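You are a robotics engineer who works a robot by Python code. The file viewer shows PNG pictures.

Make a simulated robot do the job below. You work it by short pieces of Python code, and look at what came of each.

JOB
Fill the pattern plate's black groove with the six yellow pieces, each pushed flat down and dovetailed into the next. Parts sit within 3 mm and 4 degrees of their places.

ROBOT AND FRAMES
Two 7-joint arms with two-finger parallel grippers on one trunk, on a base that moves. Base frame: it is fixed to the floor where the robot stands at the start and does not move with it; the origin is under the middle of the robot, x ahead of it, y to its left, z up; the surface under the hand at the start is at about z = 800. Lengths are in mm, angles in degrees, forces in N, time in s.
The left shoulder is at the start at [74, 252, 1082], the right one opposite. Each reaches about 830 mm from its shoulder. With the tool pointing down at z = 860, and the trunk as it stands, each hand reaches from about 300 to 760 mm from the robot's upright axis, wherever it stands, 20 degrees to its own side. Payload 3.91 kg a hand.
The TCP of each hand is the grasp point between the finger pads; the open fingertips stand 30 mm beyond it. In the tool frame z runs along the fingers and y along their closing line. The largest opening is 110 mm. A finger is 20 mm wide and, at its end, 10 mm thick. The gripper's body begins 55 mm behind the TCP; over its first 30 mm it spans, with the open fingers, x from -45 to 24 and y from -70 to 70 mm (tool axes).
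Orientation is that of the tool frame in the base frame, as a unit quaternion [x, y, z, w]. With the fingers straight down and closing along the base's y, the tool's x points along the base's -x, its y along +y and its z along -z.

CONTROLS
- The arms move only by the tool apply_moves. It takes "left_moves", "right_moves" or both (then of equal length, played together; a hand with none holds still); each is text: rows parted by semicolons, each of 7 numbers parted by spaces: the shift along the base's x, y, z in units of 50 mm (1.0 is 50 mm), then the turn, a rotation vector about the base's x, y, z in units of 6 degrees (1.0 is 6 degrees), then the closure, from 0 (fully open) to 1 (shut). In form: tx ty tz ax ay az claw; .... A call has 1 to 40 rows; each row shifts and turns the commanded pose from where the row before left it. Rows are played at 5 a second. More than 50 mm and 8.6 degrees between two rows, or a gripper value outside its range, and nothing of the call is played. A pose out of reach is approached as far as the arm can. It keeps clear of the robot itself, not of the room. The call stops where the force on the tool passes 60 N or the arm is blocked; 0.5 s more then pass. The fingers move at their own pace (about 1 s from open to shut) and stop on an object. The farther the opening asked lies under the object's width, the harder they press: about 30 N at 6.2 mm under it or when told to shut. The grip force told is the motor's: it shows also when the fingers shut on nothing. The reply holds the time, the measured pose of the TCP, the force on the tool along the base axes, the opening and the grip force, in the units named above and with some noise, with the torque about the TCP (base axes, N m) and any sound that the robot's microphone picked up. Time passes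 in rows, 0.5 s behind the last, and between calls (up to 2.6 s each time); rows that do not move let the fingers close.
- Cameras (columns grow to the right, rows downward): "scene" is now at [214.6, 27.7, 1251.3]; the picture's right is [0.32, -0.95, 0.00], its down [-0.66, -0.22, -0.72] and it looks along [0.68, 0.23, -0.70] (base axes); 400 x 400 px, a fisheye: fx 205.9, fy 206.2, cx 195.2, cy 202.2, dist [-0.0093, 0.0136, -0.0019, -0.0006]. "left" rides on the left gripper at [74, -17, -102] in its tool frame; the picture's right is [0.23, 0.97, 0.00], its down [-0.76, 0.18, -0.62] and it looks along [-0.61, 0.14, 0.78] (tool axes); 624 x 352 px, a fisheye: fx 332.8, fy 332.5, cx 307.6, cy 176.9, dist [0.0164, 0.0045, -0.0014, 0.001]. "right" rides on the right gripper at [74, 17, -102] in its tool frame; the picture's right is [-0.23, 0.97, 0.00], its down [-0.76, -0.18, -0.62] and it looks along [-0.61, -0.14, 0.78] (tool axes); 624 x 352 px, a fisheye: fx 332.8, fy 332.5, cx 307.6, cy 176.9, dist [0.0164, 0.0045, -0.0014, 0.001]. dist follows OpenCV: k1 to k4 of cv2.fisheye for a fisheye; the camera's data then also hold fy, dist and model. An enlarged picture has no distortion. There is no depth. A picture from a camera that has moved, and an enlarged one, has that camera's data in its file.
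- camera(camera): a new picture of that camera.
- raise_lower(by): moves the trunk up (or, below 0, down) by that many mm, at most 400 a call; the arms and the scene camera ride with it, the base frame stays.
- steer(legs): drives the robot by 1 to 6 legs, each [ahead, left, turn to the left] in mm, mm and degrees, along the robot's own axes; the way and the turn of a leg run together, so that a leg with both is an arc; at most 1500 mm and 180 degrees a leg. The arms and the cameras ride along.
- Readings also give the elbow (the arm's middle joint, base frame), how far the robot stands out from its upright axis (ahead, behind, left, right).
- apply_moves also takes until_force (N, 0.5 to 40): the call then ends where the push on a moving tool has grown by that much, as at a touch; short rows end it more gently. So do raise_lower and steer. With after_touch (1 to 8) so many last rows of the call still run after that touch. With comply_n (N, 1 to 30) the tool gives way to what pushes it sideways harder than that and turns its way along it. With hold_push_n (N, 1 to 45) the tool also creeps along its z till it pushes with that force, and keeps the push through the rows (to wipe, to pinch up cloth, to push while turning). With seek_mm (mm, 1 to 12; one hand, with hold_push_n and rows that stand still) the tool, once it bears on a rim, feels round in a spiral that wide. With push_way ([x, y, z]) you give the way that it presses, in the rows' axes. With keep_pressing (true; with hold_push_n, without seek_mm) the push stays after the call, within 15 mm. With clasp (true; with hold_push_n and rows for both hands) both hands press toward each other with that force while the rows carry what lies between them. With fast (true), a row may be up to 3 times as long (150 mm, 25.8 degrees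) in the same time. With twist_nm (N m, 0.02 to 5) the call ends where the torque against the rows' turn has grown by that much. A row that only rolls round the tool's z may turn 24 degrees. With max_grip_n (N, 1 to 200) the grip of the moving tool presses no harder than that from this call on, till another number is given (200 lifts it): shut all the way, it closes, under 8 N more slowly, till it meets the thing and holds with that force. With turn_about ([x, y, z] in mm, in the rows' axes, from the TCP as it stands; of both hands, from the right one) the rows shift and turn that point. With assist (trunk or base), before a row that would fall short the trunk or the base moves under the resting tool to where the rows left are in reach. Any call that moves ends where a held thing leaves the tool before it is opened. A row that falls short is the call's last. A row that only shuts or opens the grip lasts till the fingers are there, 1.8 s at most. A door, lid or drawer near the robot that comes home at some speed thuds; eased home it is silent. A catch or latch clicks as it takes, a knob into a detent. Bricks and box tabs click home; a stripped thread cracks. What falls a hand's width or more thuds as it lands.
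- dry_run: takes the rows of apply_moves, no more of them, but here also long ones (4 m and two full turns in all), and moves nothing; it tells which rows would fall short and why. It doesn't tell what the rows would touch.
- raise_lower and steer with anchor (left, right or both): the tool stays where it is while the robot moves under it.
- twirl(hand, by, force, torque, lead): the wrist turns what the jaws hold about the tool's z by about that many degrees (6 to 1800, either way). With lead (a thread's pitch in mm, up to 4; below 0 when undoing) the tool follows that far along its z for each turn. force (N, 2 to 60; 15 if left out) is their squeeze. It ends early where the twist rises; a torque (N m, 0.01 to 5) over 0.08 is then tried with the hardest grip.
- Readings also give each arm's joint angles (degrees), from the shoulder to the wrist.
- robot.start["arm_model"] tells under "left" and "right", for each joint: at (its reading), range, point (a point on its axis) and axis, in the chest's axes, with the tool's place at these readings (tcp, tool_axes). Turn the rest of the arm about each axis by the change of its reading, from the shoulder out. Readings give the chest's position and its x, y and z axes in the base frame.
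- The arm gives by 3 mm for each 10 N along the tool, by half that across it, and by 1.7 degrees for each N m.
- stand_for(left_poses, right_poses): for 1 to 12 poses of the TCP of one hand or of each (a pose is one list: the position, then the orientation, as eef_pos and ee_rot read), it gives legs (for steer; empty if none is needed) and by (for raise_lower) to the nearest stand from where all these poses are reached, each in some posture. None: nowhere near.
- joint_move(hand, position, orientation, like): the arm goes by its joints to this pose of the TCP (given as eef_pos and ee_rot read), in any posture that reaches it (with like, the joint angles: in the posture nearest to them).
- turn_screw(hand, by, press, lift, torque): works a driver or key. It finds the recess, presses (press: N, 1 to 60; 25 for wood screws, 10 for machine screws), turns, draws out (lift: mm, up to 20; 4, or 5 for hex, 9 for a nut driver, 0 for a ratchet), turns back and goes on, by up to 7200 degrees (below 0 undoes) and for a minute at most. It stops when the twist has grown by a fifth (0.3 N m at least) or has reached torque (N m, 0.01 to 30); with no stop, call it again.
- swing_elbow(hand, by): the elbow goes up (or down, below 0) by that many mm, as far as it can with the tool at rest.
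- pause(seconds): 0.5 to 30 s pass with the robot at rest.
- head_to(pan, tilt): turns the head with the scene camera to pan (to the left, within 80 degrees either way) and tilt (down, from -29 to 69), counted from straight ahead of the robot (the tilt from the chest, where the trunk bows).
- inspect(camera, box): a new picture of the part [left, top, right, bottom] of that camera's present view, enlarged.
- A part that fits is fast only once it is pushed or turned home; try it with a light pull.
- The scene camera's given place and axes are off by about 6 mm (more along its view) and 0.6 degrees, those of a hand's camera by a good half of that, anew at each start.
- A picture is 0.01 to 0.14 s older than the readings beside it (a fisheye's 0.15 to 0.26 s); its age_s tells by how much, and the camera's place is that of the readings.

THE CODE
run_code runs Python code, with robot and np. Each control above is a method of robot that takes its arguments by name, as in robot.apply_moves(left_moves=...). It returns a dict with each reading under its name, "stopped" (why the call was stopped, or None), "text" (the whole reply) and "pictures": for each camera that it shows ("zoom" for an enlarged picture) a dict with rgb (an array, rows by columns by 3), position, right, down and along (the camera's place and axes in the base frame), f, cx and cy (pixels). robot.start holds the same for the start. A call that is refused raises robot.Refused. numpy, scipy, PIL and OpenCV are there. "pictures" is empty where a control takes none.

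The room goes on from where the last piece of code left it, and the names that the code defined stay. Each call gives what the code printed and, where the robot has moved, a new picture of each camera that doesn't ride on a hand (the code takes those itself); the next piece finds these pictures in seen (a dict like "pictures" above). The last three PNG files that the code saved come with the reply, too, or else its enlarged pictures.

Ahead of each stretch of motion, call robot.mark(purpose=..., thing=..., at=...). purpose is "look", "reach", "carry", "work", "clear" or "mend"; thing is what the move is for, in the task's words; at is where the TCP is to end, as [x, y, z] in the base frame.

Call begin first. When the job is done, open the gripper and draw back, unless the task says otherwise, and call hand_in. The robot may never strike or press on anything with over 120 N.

Request:
begin()

```text
The code runs in /workdir/runs/start0.
clock: 0.0
left_eef_pos: [368.2, 226.3, 1115.8]
left_ee_rot: [-0.001, 1.0, 0.001, 0.001]
left_force: [1.2, 0.1, 0.6]
left_moment: [0.03, -0.01, -0.01]
left_finger_gap: 110.0
left_finger_force: 0.0
left_joint angles: [9.6, 134.6, 51.7, 120.3, 135.6, -85.6, 57.0]
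left_elbow: [184.5, 472.2, 1307.8]
right_eef_pos: [427.2, -59.9, 1155.0]
right_ee_rot: [0.002, 1.0, 0.0, 0.0]
right_force: [-0.2, 0.2, 0.0]
right_moment: [-0.02, -0.02, 0.03]
right_finger_gap: 109.6
right_finger_force: 0.1
right_joint angles: [140.9, 18.0, -68.1, 93.8, -67.1, 115.2, -95.1]
right_elbow: [375.3, -327.7, 1205.8]
trunk travel left (down, up): [-346.0, 168.0]
robot x, y, heading: [1.6, 2.1, -0.1]
stands out: [478.0, 307.0, 549.0, 399.0]
chest position: [56.2, 0.0, 1092.1]
chest axes: [[0.8572, 0.0, -0.515], [0.0, 1.0, 0.0], [0.515, 0.0, 0.8572]]
head pan, tilt: [18.8, 44.2]
at 0 s; pictures: scene
```

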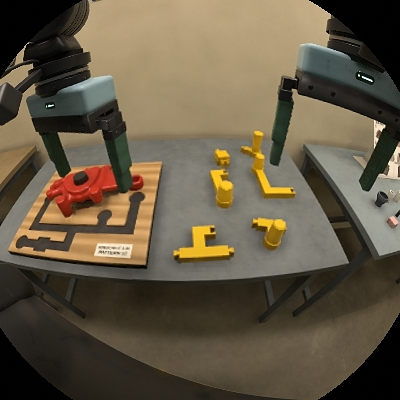

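```python
from PIL import Image
import cv2
print(robot.start.keys())
r=robot.inspect(camera="scene", box=[0,140,180,290]); z1=r['pictures']['zoom']; print({k:v for k,v in z1.items() if k!='rgb'}, z1['rgb'].shape)
r=robot.inspect(camera="scene", box=[160,120,320,280]); z2=r['pictures']['zoom']; print({k:v for k,v in z2.items() if k!='rgb'}, z2['rgb'].shape)
print(r['text'])
```

```text
dict_keys(['stopped', 'text', 'clock', 'left_eef_pos', 'left_ee_rot', 'left_force', 'left_moment', 'left_finger_gap', 'left_finger_force', 'left_joint angles', 'left_elbow', 'right_eef_pos', 'right_ee_rot', 'right_force', 'right_moment', 'right_finger_gap', 'right_finger_force', 'right_joint angles', 'right_elbow', 'trunk travel left (down, up)', 'robot x, y, heading', 'stands out', 'chest position', 'chest axes', 'head pan, tilt', 'pictures', 'arm_model'])
{'position': array([ 214.6,   27.7, 1251.3]), 'right': array([ 0.3215, -0.9469,  0.    ]), 'down': array([-0.66  , -0.2241, -0.7171]), 'along': array([ 0.679 ,  0.2305, -0.697 ]), 'f': 272.5, 'cx': 419.9, 'cy': 168.8, 'age_s': 0.184} (400, 400, 3)
{'position': array([ 214.6,   27.7, 1251.3]), 'right': array([ 0.3215, -0.9469,  0.    ]), 'down': array([-0.66  , -0.2241, -0.7171]), 'along': array([ 0.679 ,  0.2305, -0.697 ]), 'f': 422.5, 'cx': 81.6, 'cy': 206.0, 'age_s': 0.184} (400, 400, 3)
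2.05 times; it has an f, cx and cy of its own
at 0 s; pictures: 002_zoom.png, 003_zoom.png
```

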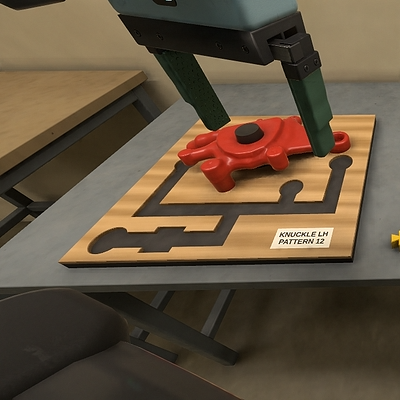

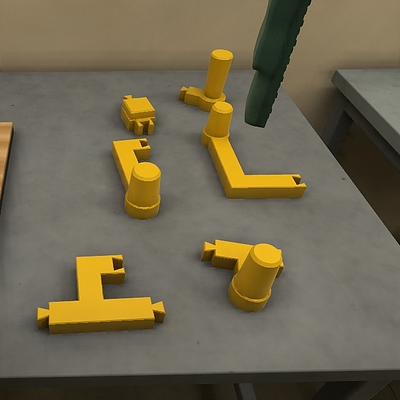

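```python
def save(p,name,scale=1):
    im=Image.fromarray(p['rgb'] if isinstance(p,dict) else p)
    if scale!=1: im=im.resize((int(im.width*scale),int(im.height*scale)),Image.LANCZOS)
    im.save(name)
def meta(p): return {k:v for k,v in p.items() if k!='rgb'}
L0=robot.camera(camera="left")['pictures']['left']; R0=robot.camera(camera="right")['pictures']['right']
S0=robot.camera(camera="scene")['pictures']['scene']
print(meta(L0),meta(R0),meta(S0))
save(L0,'L0.png',2);save(R0,'R0.png',2);save(S0,'S0.png',2)
print(robot.start['arm_model'])
```

```text
{'position': array([ 295.2,  209.4, 1217. ]), 'right': array([-2.285e-01,  9.735e-01, -3.000e-04]), 'down': array([0.7603, 0.1787, 0.6245]), 'along': array([ 0.6081,  0.1425, -0.7811]), 'f': 332.8, 'cx': 307.6, 'cy': 176.9, 'fy': 332.5, 'dist': array([ 0.0164,  0.0045, -0.0014,  0.001 ]), 'model': 'fisheye', 'age_s': 0.206} {'position': array([ 351.9,  -40.9, 1256.7]), 'right': array([0.2281, 0.9736, 0.001 ]), 'down': array([ 0.7605, -0.1787,  0.6242]), 'along': array([ 0.608 , -0.1416, -0.7813]), 'f': 332.8, 'cx': 307.6, 'cy': 176.9, 'fy': 332.5, 'dist': array([ 0.0164,  0.0045, -0.0014,  0.001 ]), 'model': 'fisheye', 'age_s': 0.166} {'position': array([ 214.6,   27.7, 1251.3]), 'right': array([ 0.3215, -0.9469,  0.    ]), 'down': array([-0.66  , -0.2241, -0.7171]), 'along': array([ 0.679 ,  0.2305, -0.697 ]), 'f': 205.9, 'cx': 195.2, 'cy': 202.2, 'fy': 206.2, 'dist': array([-0.0093,  0.0136, -0.0019, -0.0006]), 'model': 'fisheye', 'age_s': 0.184}
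{'left': {'at': [9.58, 134.56, 51.69, 120.32, 135.55, -85.61, 56.96], 'range': [[-66.0, 170.0], [-23.0, 147.0], [-147.0, 147.0], [2.0, 144.0], [-164.0, 164.0], [-115.0, 115.0], [-172.0, 172.0]], 'point': [[20.0, 182.0, 0.0], [20.0, 252.0, 0.0], [8.3, 323.1, 69.1], [-3.3, 472.6, 249.9], [51.3, 400.6, 298.9], [157.1, 226.2, 344.0], [185.4, 226.2, 296.8]], 'axis': [[0.0, -1.0, 0.0], [0.9861, 0.0, 0.1664], [0.1168, -0.7125, -0.6919], [0.8472, 0.435, -0.3049], [-0.5063, 0.835, -0.2156], [-0.7174, -0.5466, -0.4319], [-0.5158, 0.0001, 0.8567]], 'slides': [False, False, False, False, False, False, False], 'tcp': [255.1, 226.2, 181.2], 'tool_axes': [[-0.8567, -0.0016, -0.5158], [-0.0013, 1.0, -0.0009], [0.5158, -0.0001, -0.8567]]}, 'right': {'at': [140.87, 17.96, -68.06, 93.83, -67.08, 115.16, -95.09], 'range': [[-66.0, 170.0], [-23.0, 147.0], [-147.0, 147.0], [2.0, 144.0], [-164.0, 164.0], [-115.0, 115.0], [-172.0, 172.0]], 'point': [[20.0, -182.0, 0.0], [20.0, -252.0, 0.0], [79.9, -282.8, 73.7], [216.5, -328.1, 259.3], [219.6, -247.0, 322.4], [188.4, -58.8, 407.4], [216.8, -58.7, 360.3]], 'axis': [[0.0, -1.0, 0.0], [0.7757, 0.0, -0.6311], [0.6003, -0.3083, 0.7379], [-0.7922, -0.3554, 0.496], [-0.1492, 0.901, 0.4072], [-0.8535, 0.0906, -0.5131], [0.5153, 0.0008, -0.857]], 'slides': [False, False, False, False, False, False, False], 'tcp': [286.3, -58.6, 244.6], 'tool_axes': [[-0.857, 0.0018, -0.5153], [0.0011, 1.0, 0.0016], [0.5153, 0.0008, -0.857]]}}
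at 0 s; pictures: L0.png, R0.png, S0.png
```

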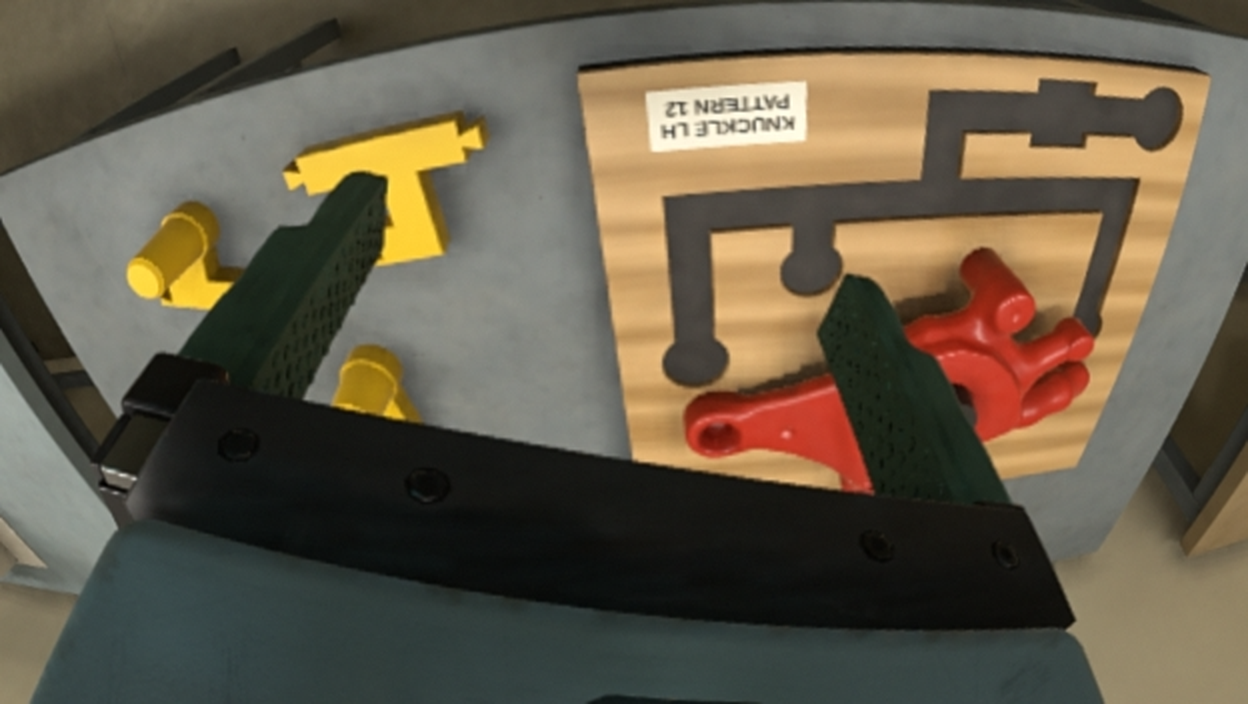

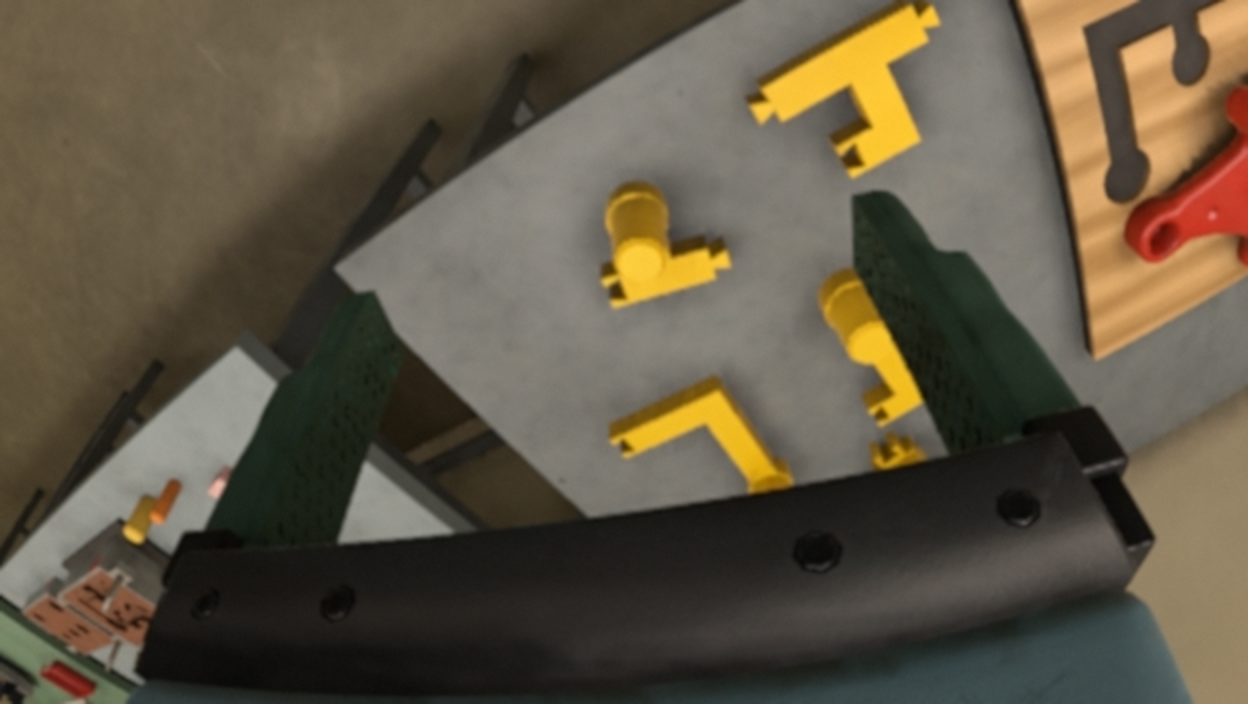

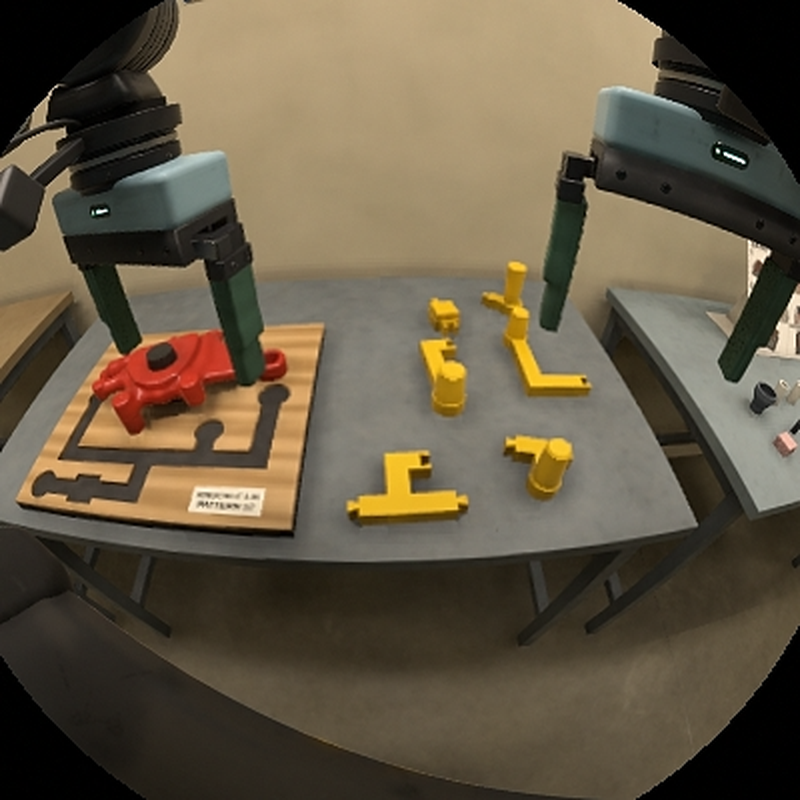

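```python
from scipy.spatial.transform import Rotation as Rot
def proj(p,P):
    P=np.asarray(P,float); d=P-p['position']
    x=d@p['right'];y=d@p['down'];z=d@p['along']
    if p.get('model')=='fisheye':
        r=np.hypot(x,y); th=np.arctan2(r,z); k=p['dist']
        td=th*(1+k[0]*th**2+k[1]*th**4+k[2]*th**6+k[3]*th**8)
        s=td/np.maximum(r,1e-9)
        return np.stack([p['cx']+p['f']*x*s,p['cy']+p.get('fy',p['f'])*y*s],-1)
    z=np.where(z>1e-6,z,1e-6)
    return np.stack([p['cx']+p['f']*x/z,p['cy']+p.get('fy',p['f'])*y/z],-1)
def ray(p,uv):
    uv=np.asarray(uv,float)
    a=(uv[...,0]-p['cx'])/p['f'];b=(uv[...,1]-p['cy'])/p.get('fy',p['f'])
    if p.get('model')=='fisheye':
        td=np.hypot(a,b);th=td.copy();k=p['dist']
        for _ in range(20):
            th=td/(1+k[0]*th**2+k[1]*th**4+k[2]*th**6+k[3]*th**8)
        s=np.sin(th)/np.maximum(td,1e-9)
        x,y,z=a*s,b*s,np.cos(th)
    else: x,y,z=a,b,np.ones_like(a)
    d=x[...,None]*p['right']+y[...,None]*p['down']+z[...,None]*p['along']
    return d/np.linalg.norm(d,axis=-1,keepdims=True)
def hit(p,uv,z):
    d=ray(p,uv); t=(z-p['position'][2])/d[...,2]
    return p['position']+t[...,None]*d
def tri(obs):
    A=np.zeros((3,3));b=np.zeros(3)
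    for p,uv in obs:
        d=ray(p,uv);M=np.eye(3)-np.outer(d,d);A+=M;b+=M@p['position']
    X=np.linalg.solve(A,b)
    return X,[float(np.linalg.norm((np.eye(3)-np.outer(ray(p,uv),ray(p,uv)))@(X-p['position']))) for p,uv in obs]
def zoom(cam,box):
    return robot.inspect(camera=cam,box=[int(round(b)) for b in box])['pictures']['zoom']
def montage(ps,name,cols=3,scale=1):
    ims=[p['rgb'] if isinstance(p,dict) else p for p in ps]
    h=max(i.shape[0] for i in ims);w=max(i.shape[1] for i in ims)
    rows=(len(ims)+cols-1)//cols
    M=np.zeros((rows*h,cols*w,3),np.uint8)
    for k,i in enumerate(ims):
        M[(k//cols)*h:(k//cols)*h+i.shape[0],(k%cols)*w:(k%cols)*w+i.shape[1]]=i
    save(M,name,scale)
SZ={}
for n,(cx,cy,h) in dict(T=(204,243,36),B=(270,233,28),C=(222,188,28),D=(272,178,30),E=(222,158,20),F=(253,145,22)).items():
    SZ[n]=zoom('scene',[cx-h,cy-h,cx+h,cy+h]); print(n,meta(SZ[n]))
montage([SZ[n] for n in 'TBCD'],'m1.png',2,1.5)
montage([SZ[n] for n in 'EF'],'m2.png',2,1.5)
```

```text
T {'position': array([ 214.6,   27.7, 1251.3]), 'right': array([ 0.3215, -0.9469,  0.    ]), 'down': array([-0.66  , -0.2241, -0.7171]), 'along': array([ 0.679 ,  0.2305, -0.697 ]), 'f': 1067.6, 'cx': 150.0, 'cy': -25.1, 'age_s': 0.184}
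B {'position': array([ 214.6,   27.7, 1251.3]), 'right': array([ 0.3215, -0.9469,  0.    ]), 'down': array([-0.66  , -0.2241, -0.7171]), 'along': array([ 0.679 ,  0.2305, -0.697 ]), 'f': 1203.4, 'cx': -278.7, 'cy': -2.1, 'age_s': 0.184}
C {'position': array([ 214.6,   27.7, 1251.3]), 'right': array([ 0.3215, -0.9469,  0.    ]), 'down': array([-0.66  , -0.2241, -0.7171]), 'along': array([ 0.679 ,  0.2305, -0.697 ]), 'f': 1415.6, 'cx': 7.9, 'cy': 301.6, 'age_s': 0.184}
D {'position': array([ 214.6,   27.7, 1251.3]), 'right': array([ 0.3215, -0.9469,  0.    ]), 'down': array([-0.66  , -0.2241, -0.7171]), 'along': array([ 0.679 ,  0.2305, -0.697 ]), 'f': 1124.4, 'cx': -260.5, 'cy': 349.8, 'age_s': 0.184}
E {'position': array([ 214.6,   27.7, 1251.3]), 'right': array([ 0.3215, -0.9469,  0.    ]), 'down': array([-0.66  , -0.2241, -0.7171]), 'along': array([ 0.679 ,  0.2305, -0.697 ]), 'f': 1492.2, 'cx': -4.0, 'cy': 532.5, 'age_s': 0.184}
F {'position': array([ 214.6,   27.7, 1251.3]), 'right': array([ 0.3215, -0.9469,  0.    ]), 'down': array([-0.66  , -0.2241, -0.7171]), 'along': array([ 0.679 ,  0.2305, -0.697 ]), 'f': 1492.2, 'cx': -254.8, 'cy': 649.2, 'age_s': 0.184}
at 0 s; pictures: m1.png, m2.png
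```

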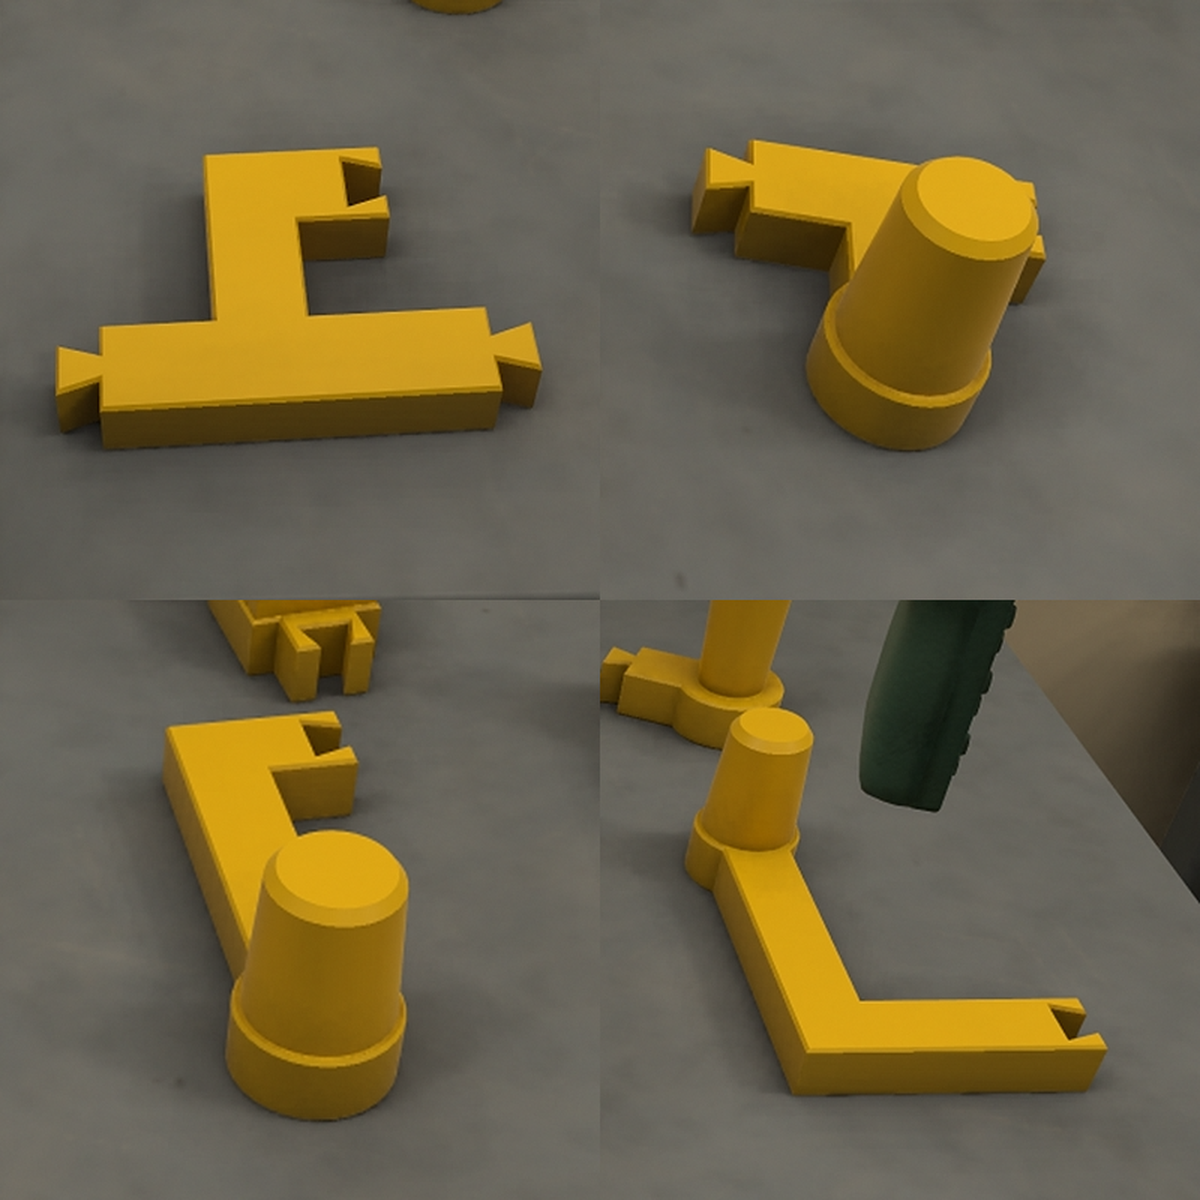

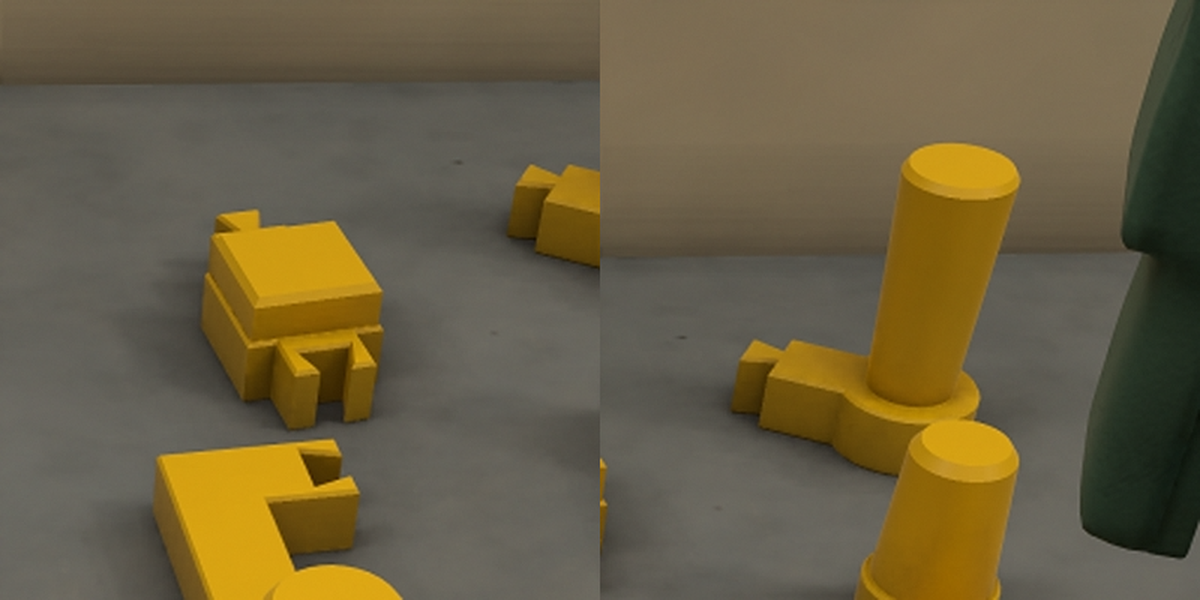

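```python
def tiles(cam,box,size,step=None):
    # many enlarged pictures over a box
    W,H=(400,400) if cam=='scene' else (624,352)
    sw,sh=size,size*H/W
    l,t,r,b=box; out=[]
    nx=max(1,int(np.ceil((r-l-sw)/(sw*0.85)))+1); ny=max(1,int(np.ceil((b-t-sh)/(sh*0.85)))+1)
    xs=np.linspace(l,max(l,r-sw),nx) if nx>1 else [(l+r-sw)/2]
    ys=np.linspace(t,max(t,b-sh),ny) if ny>1 else [(t+b-sh)/2]
    for y in ys:
        for x in xs:
            x=min(max(x,0),W-sw); y=min(max(y,0),H-sh)
            try: out.append(zoom(cam,[x,y,x+sw,y+sh]))
            except robot.Refused as e: print('ref',e)
    return out
def sample(ps,P):
    acc=np.zeros(P.shape[:2]+(3,));ws=np.zeros(P.shape[:2])
    for p in ps:
        uv=proj(p,P).astype(np.float32);h,w=p['rgb'].shape[:2]
        m=np.minimum(np.minimum(uv[...,0],w-1-uv[...,0]),np.minimum(uv[...,1],h-1-uv[...,1]))
        wt=np.clip(m,0,30)*(p['f']/1000)**4
        if wt.max()<=0: continue
        uv=np.clip(uv,-10,2000)
        im=cv2.remap(p['rgb'],uv[...,0],uv[...,1],cv2.INTER_CUBIC)
        acc+=im*wt[...,None];ws+=wt
    return (acc/np.maximum(ws,1e-9)[...,None]).clip(0,255).astype(np.uint8)
def ortho(ps,x0,x1,y0,y1,z,s=3,grid=20,O=(0,0),ang=0):
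    # picture: up=+x, left=+y (in frame O,ang)
    xs=x1-(np.arange(int((x1-x0)*s)))/s; ys=y1-(np.arange(int((y1-y0)*s)))/s
    X,Y=np.meshgrid(xs,ys,indexing='ij')
    c,sn=np.cos(np.radians(ang)),np.sin(np.radians(ang))
    P=np.stack([O[0]+c*X-sn*Y,O[1]+sn*X+c*Y,np.full_like(X,z)],-1)
    im=sample(ps,P).copy()
    if grid:
        ov=im.copy()
        for x in np.arange(np.ceil(x0/grid)*grid,x1+1e-6,grid):
            v=int(round((x1-x)*s));cv2.line(ov,(0,v),(im.shape[1],v),(0,255,255),1)
        for y in np.arange(np.ceil(y0/grid)*grid,y1+1e-6,grid):
            u=int(round((y1-y)*s));cv2.line(ov,(u,0),(u,im.shape[0]),(0,255,255),1)
        im=cv2.addWeighted(ov,0.25,im,0.75,0)
        for x in np.arange(np.ceil(x0/grid)*grid,x1+1e-6,grid):
            v=int(round((x1-x)*s));cv2.putText(im,'%d'%x,(2,v-2),0,0.4,(255,255,255),1)
        for y in np.arange(np.ceil(y0/grid)*grid,y1+1e-6,grid):
            u=int(round((y1-y)*s));cv2.putText(im,'%d'%y,(u+2,12),0,0.4,(255,255,255),1)
    return im
import time
t=time.time()
ST=tiles('scene',[0,120,310,280],66); print(len(ST),time.time()-t)
LT=tiles('left',[50,10,620,260],130); print(len(LT),time.time()-t, meta(LT[5]),LT[5]['rgb'].shape)
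RT=tiles('right',[290,0,624,260],130); print(len(RT),time.time()-t)
save(ortho(ST,250,1050,-250,650,800,1.5,50),'o1.png')
save(ortho(LT,250,1050,-250,650,800,1.5,50),'o2.png')
save(ortho(RT,250,1050,-250,650,800,1.5,50),'o3.png')
```

```text
18 12.027739763259888
20 39.04574012756348 {'position': array([ 295.2,  209.4, 1217. ]), 'right': array([-2.285e-01,  9.735e-01, -3.000e-04]), 'down': array([0.7603, 0.1787, 0.6245]), 'along': array([ 0.6081,  0.1425, -0.7811]), 'f': 1037.7, 'cx': 1042.9, 'cy': 587.7, 'age_s': 0.206} (624, 624, 3)
12 53.96553921699524
at 0 s; pictures: o1.png, o2.png, o3.png
```

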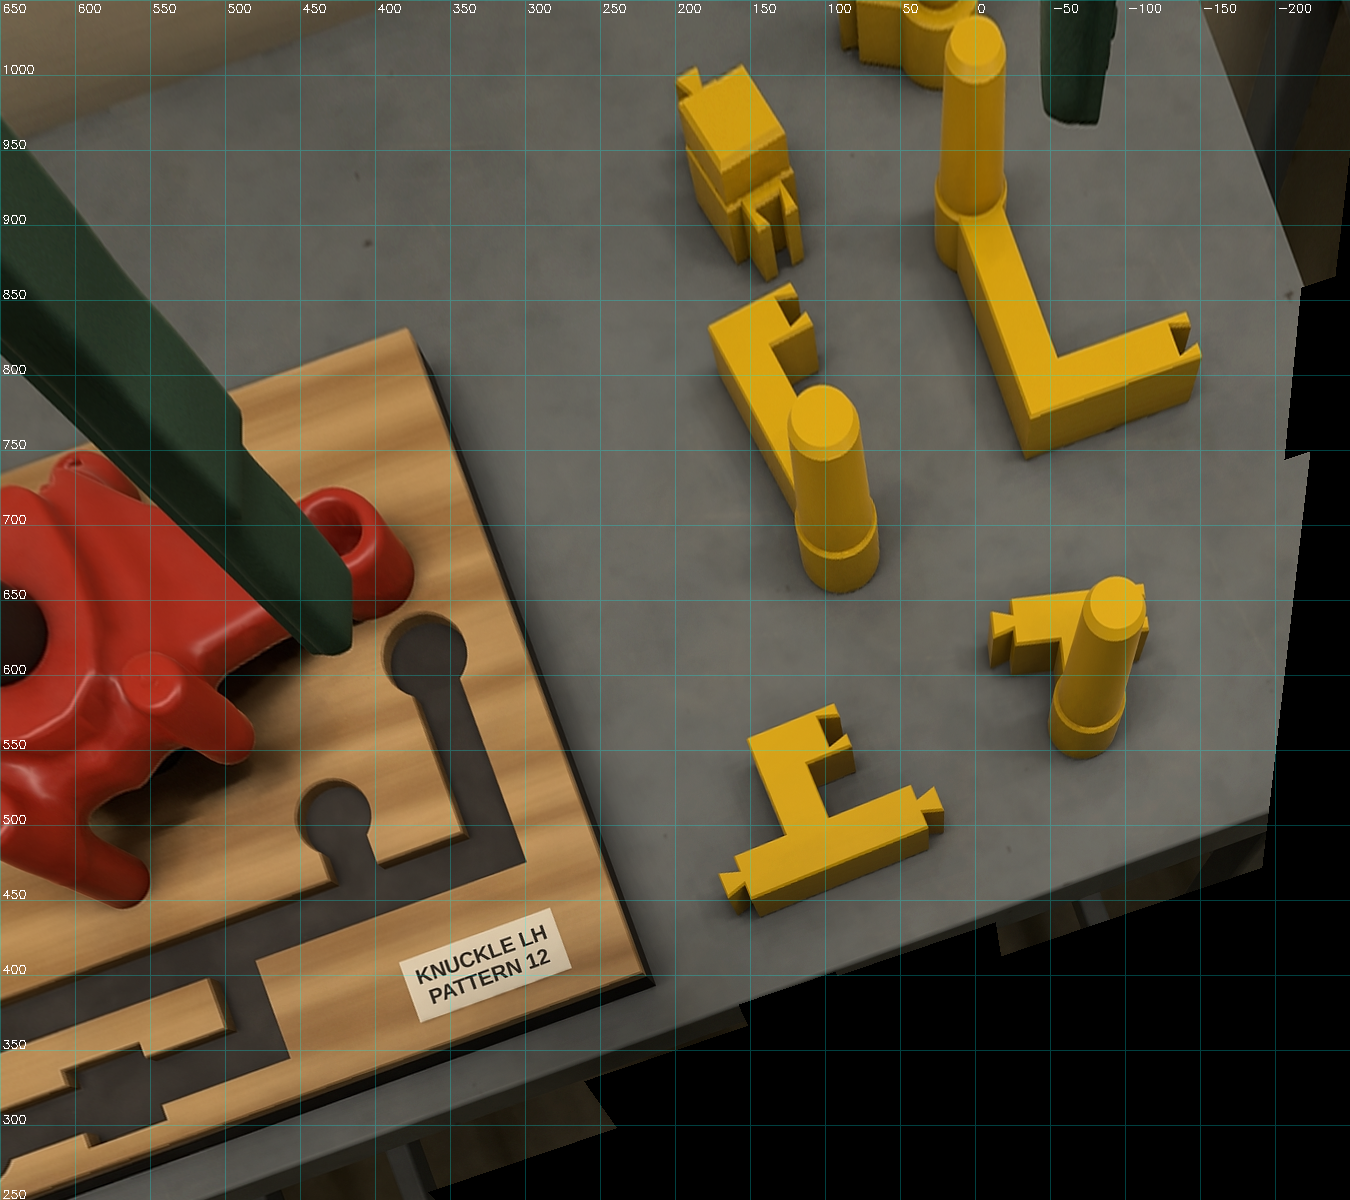

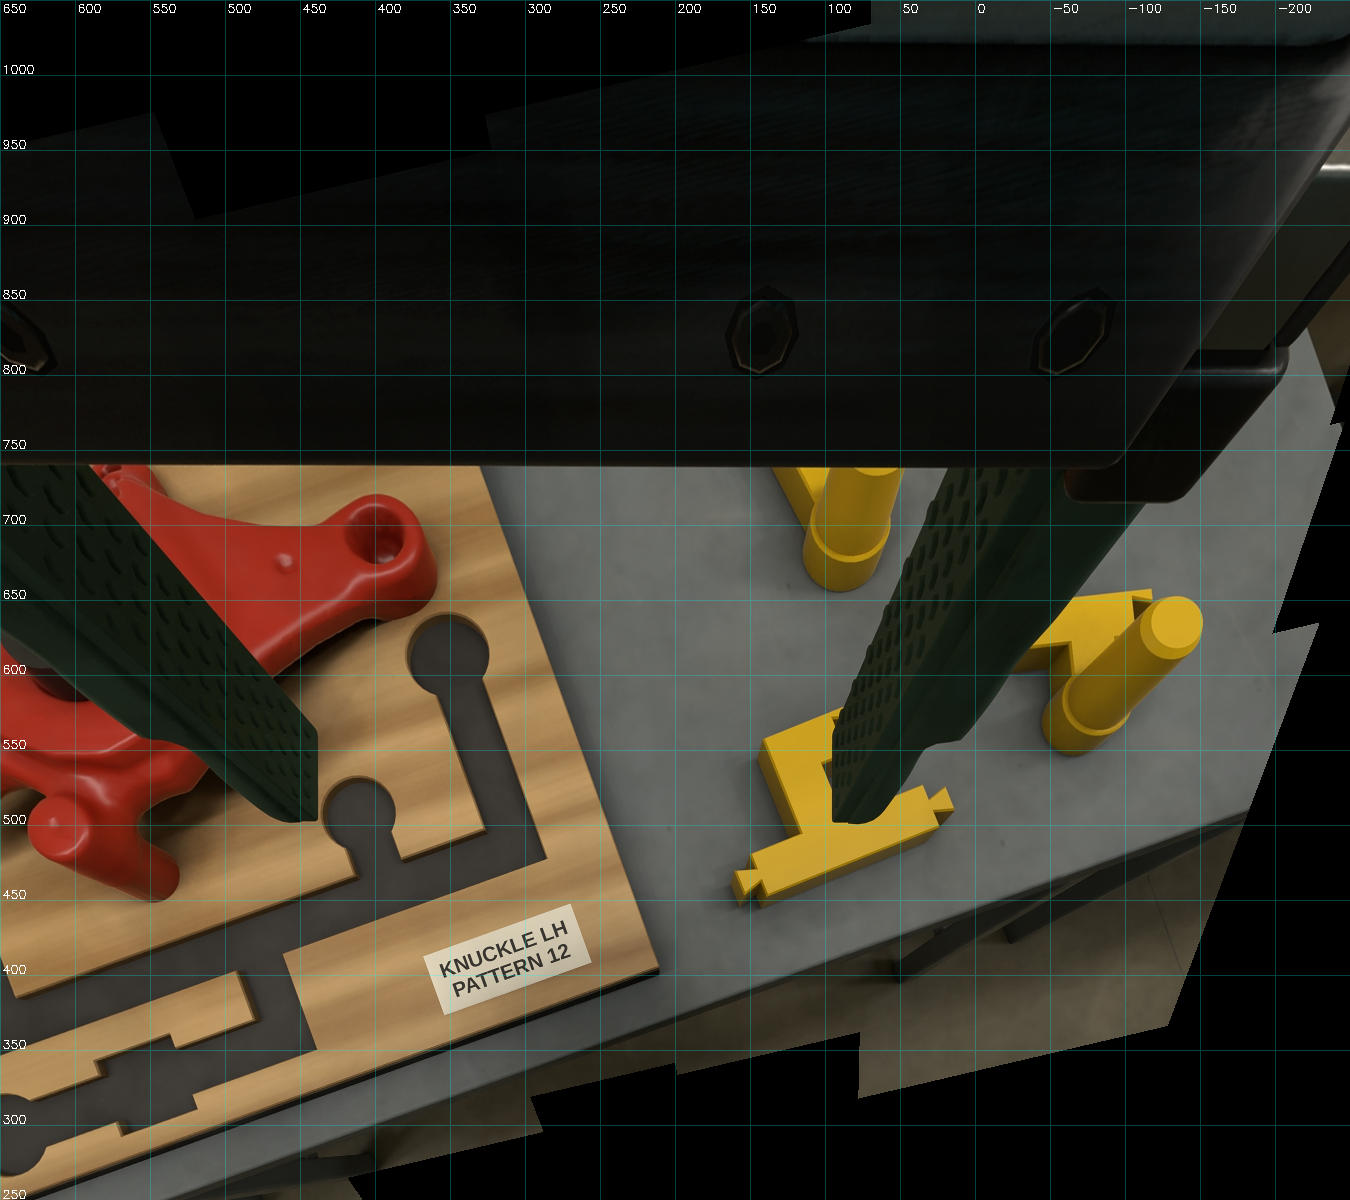

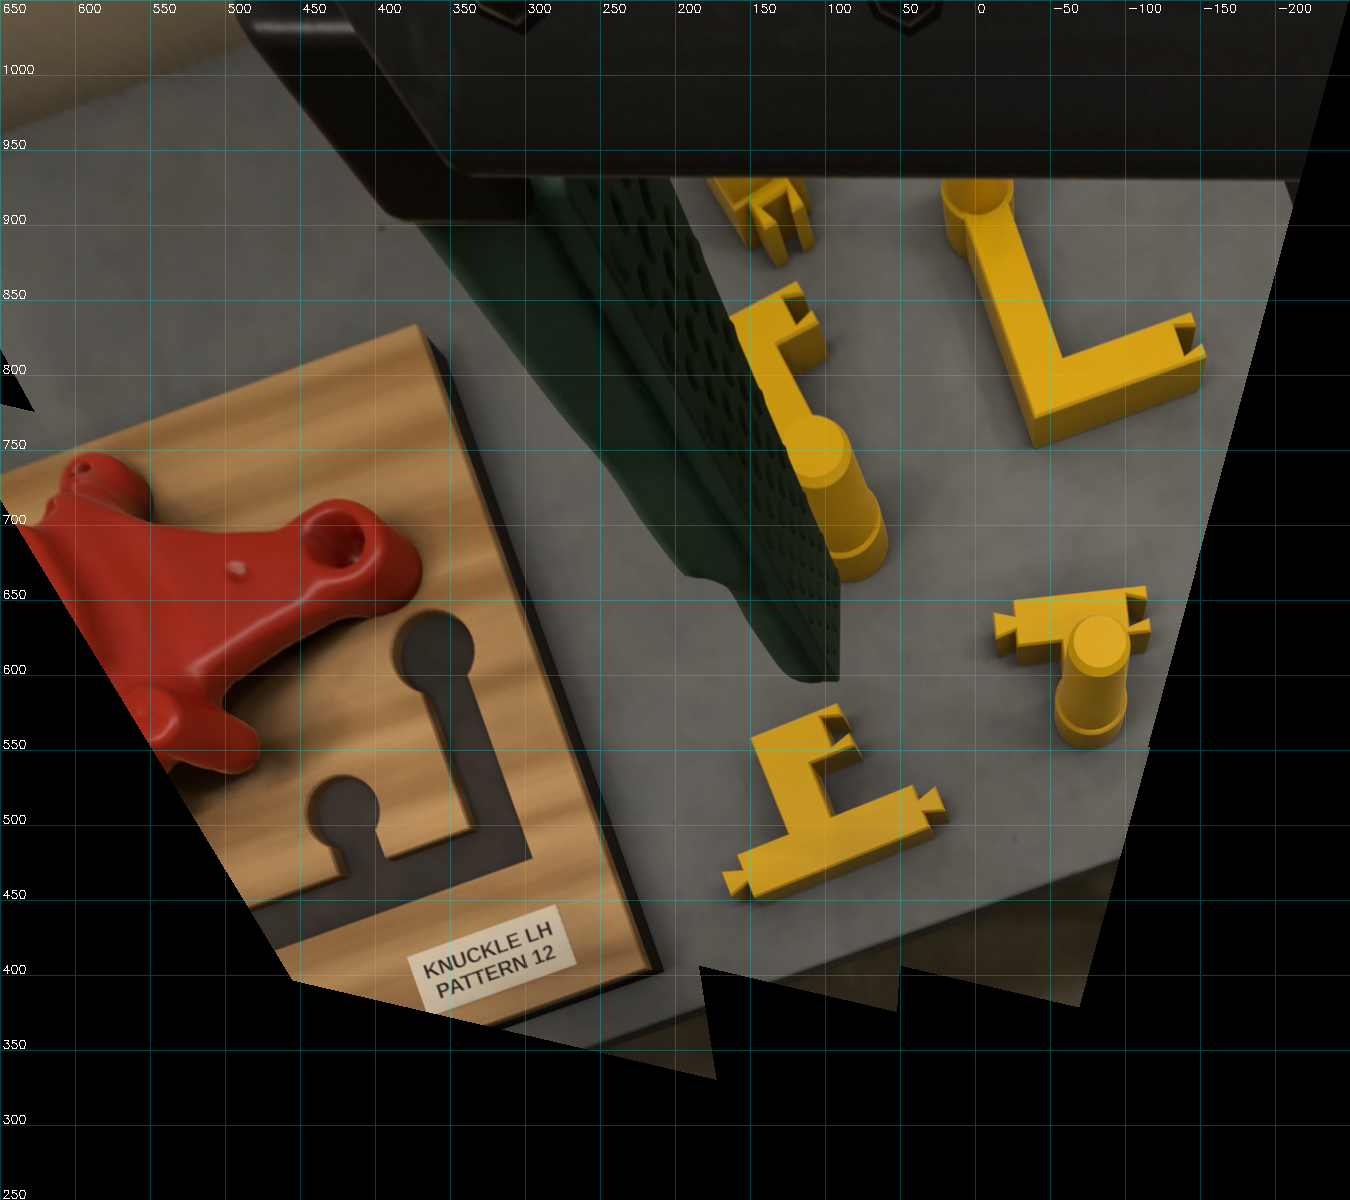

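```python
def o2w(u,v): return np.array([1050-v/1.5,650-u/1.5,800.])
def tri2(items):
    A=np.zeros((3,3));b=np.zeros(3);L=[]
    for C,P in items:
        d=P-C;d/=np.linalg.norm(d);M=np.eye(3)-np.outer(d,d);A+=M;b+=M@C;L.append((M,C))
    X=np.linalg.solve(A,b);return X.round(1),[round(float(np.linalg.norm(M@(X-C))),1) for M,C in L]
cs,cl,cr=S0['position'],L0['position'],R0['position']
for n,a,b,c in [('groove corner',(526,862),(547,858),(532,858)),('label',(549,908),(570,904),(556,905)),('label2',(400,963),(423,956),(407,957)),('plate bottom corner',(655,985),(659,974),(663,971)),('T top',(748,739),(763,740),(751,738)),('T top2',(911,785),(923,785),(913,785)),('Btop',(1116,602),(1176,622),(1100,641))]:
    print(n,tri2([(cs,o2w(*a)),(cl,o2w(*b)),(cr,o2w(*c))]),tri2([(cl,o2w(*b)),(cr,o2w(*c))]))
save(ortho(LT,400,880,50,600,820,2.5,20,ang=19.3),'o1.png')
save(ortho(ST,400,880,50,600,820,2.5,20,ang=19.3),'o2.png')
save(ortho(ST,420,1050,-450,50,824,2.2,20,ang=19.3),'o3.png')
```

```text
groove corner (array([470.6, 285.7, 815. ]), [6.1, 3.2, 3.5]) (array([472.3, 282.8, 816. ]), [1.3, 1.3])
label (array([440.8, 270.8, 814.9]), [6.0, 3.1, 3.3]) (array([442.6, 268. , 815.5]), [0.9, 0.9])
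label2 (array([406.6, 366.2, 815. ]), [7.2, 4.2, 3.6]) (array([408.6, 361.6, 818. ]), [1.0, 1.0])
plate bottom corner (array([401. , 213.4, 791.8]), [5.5, 3.2, 2.7]) (array([402.7, 210.8, 794.4]), [0.6, 0.6])
T top (array([549.8, 145.1, 812.3]), [3.4, 2.0, 2.7]) (array([550.9, 143.6, 812.1]), [1.6, 1.6])
T top2 (array([521.1,  40.3, 810.3]), [2.4, 1.3, 1.7]) (array([521.8,  39.2, 810.5]), [0.9, 0.9])
Btop (array([579.6, -75.9, 870.9]), [1.3, 1.7, 1.2]) (array([580.3, -77.2, 869.2]), [1.2, 1.2])
at 0 s; pictures: o1.png, o2.png, o3.png
```

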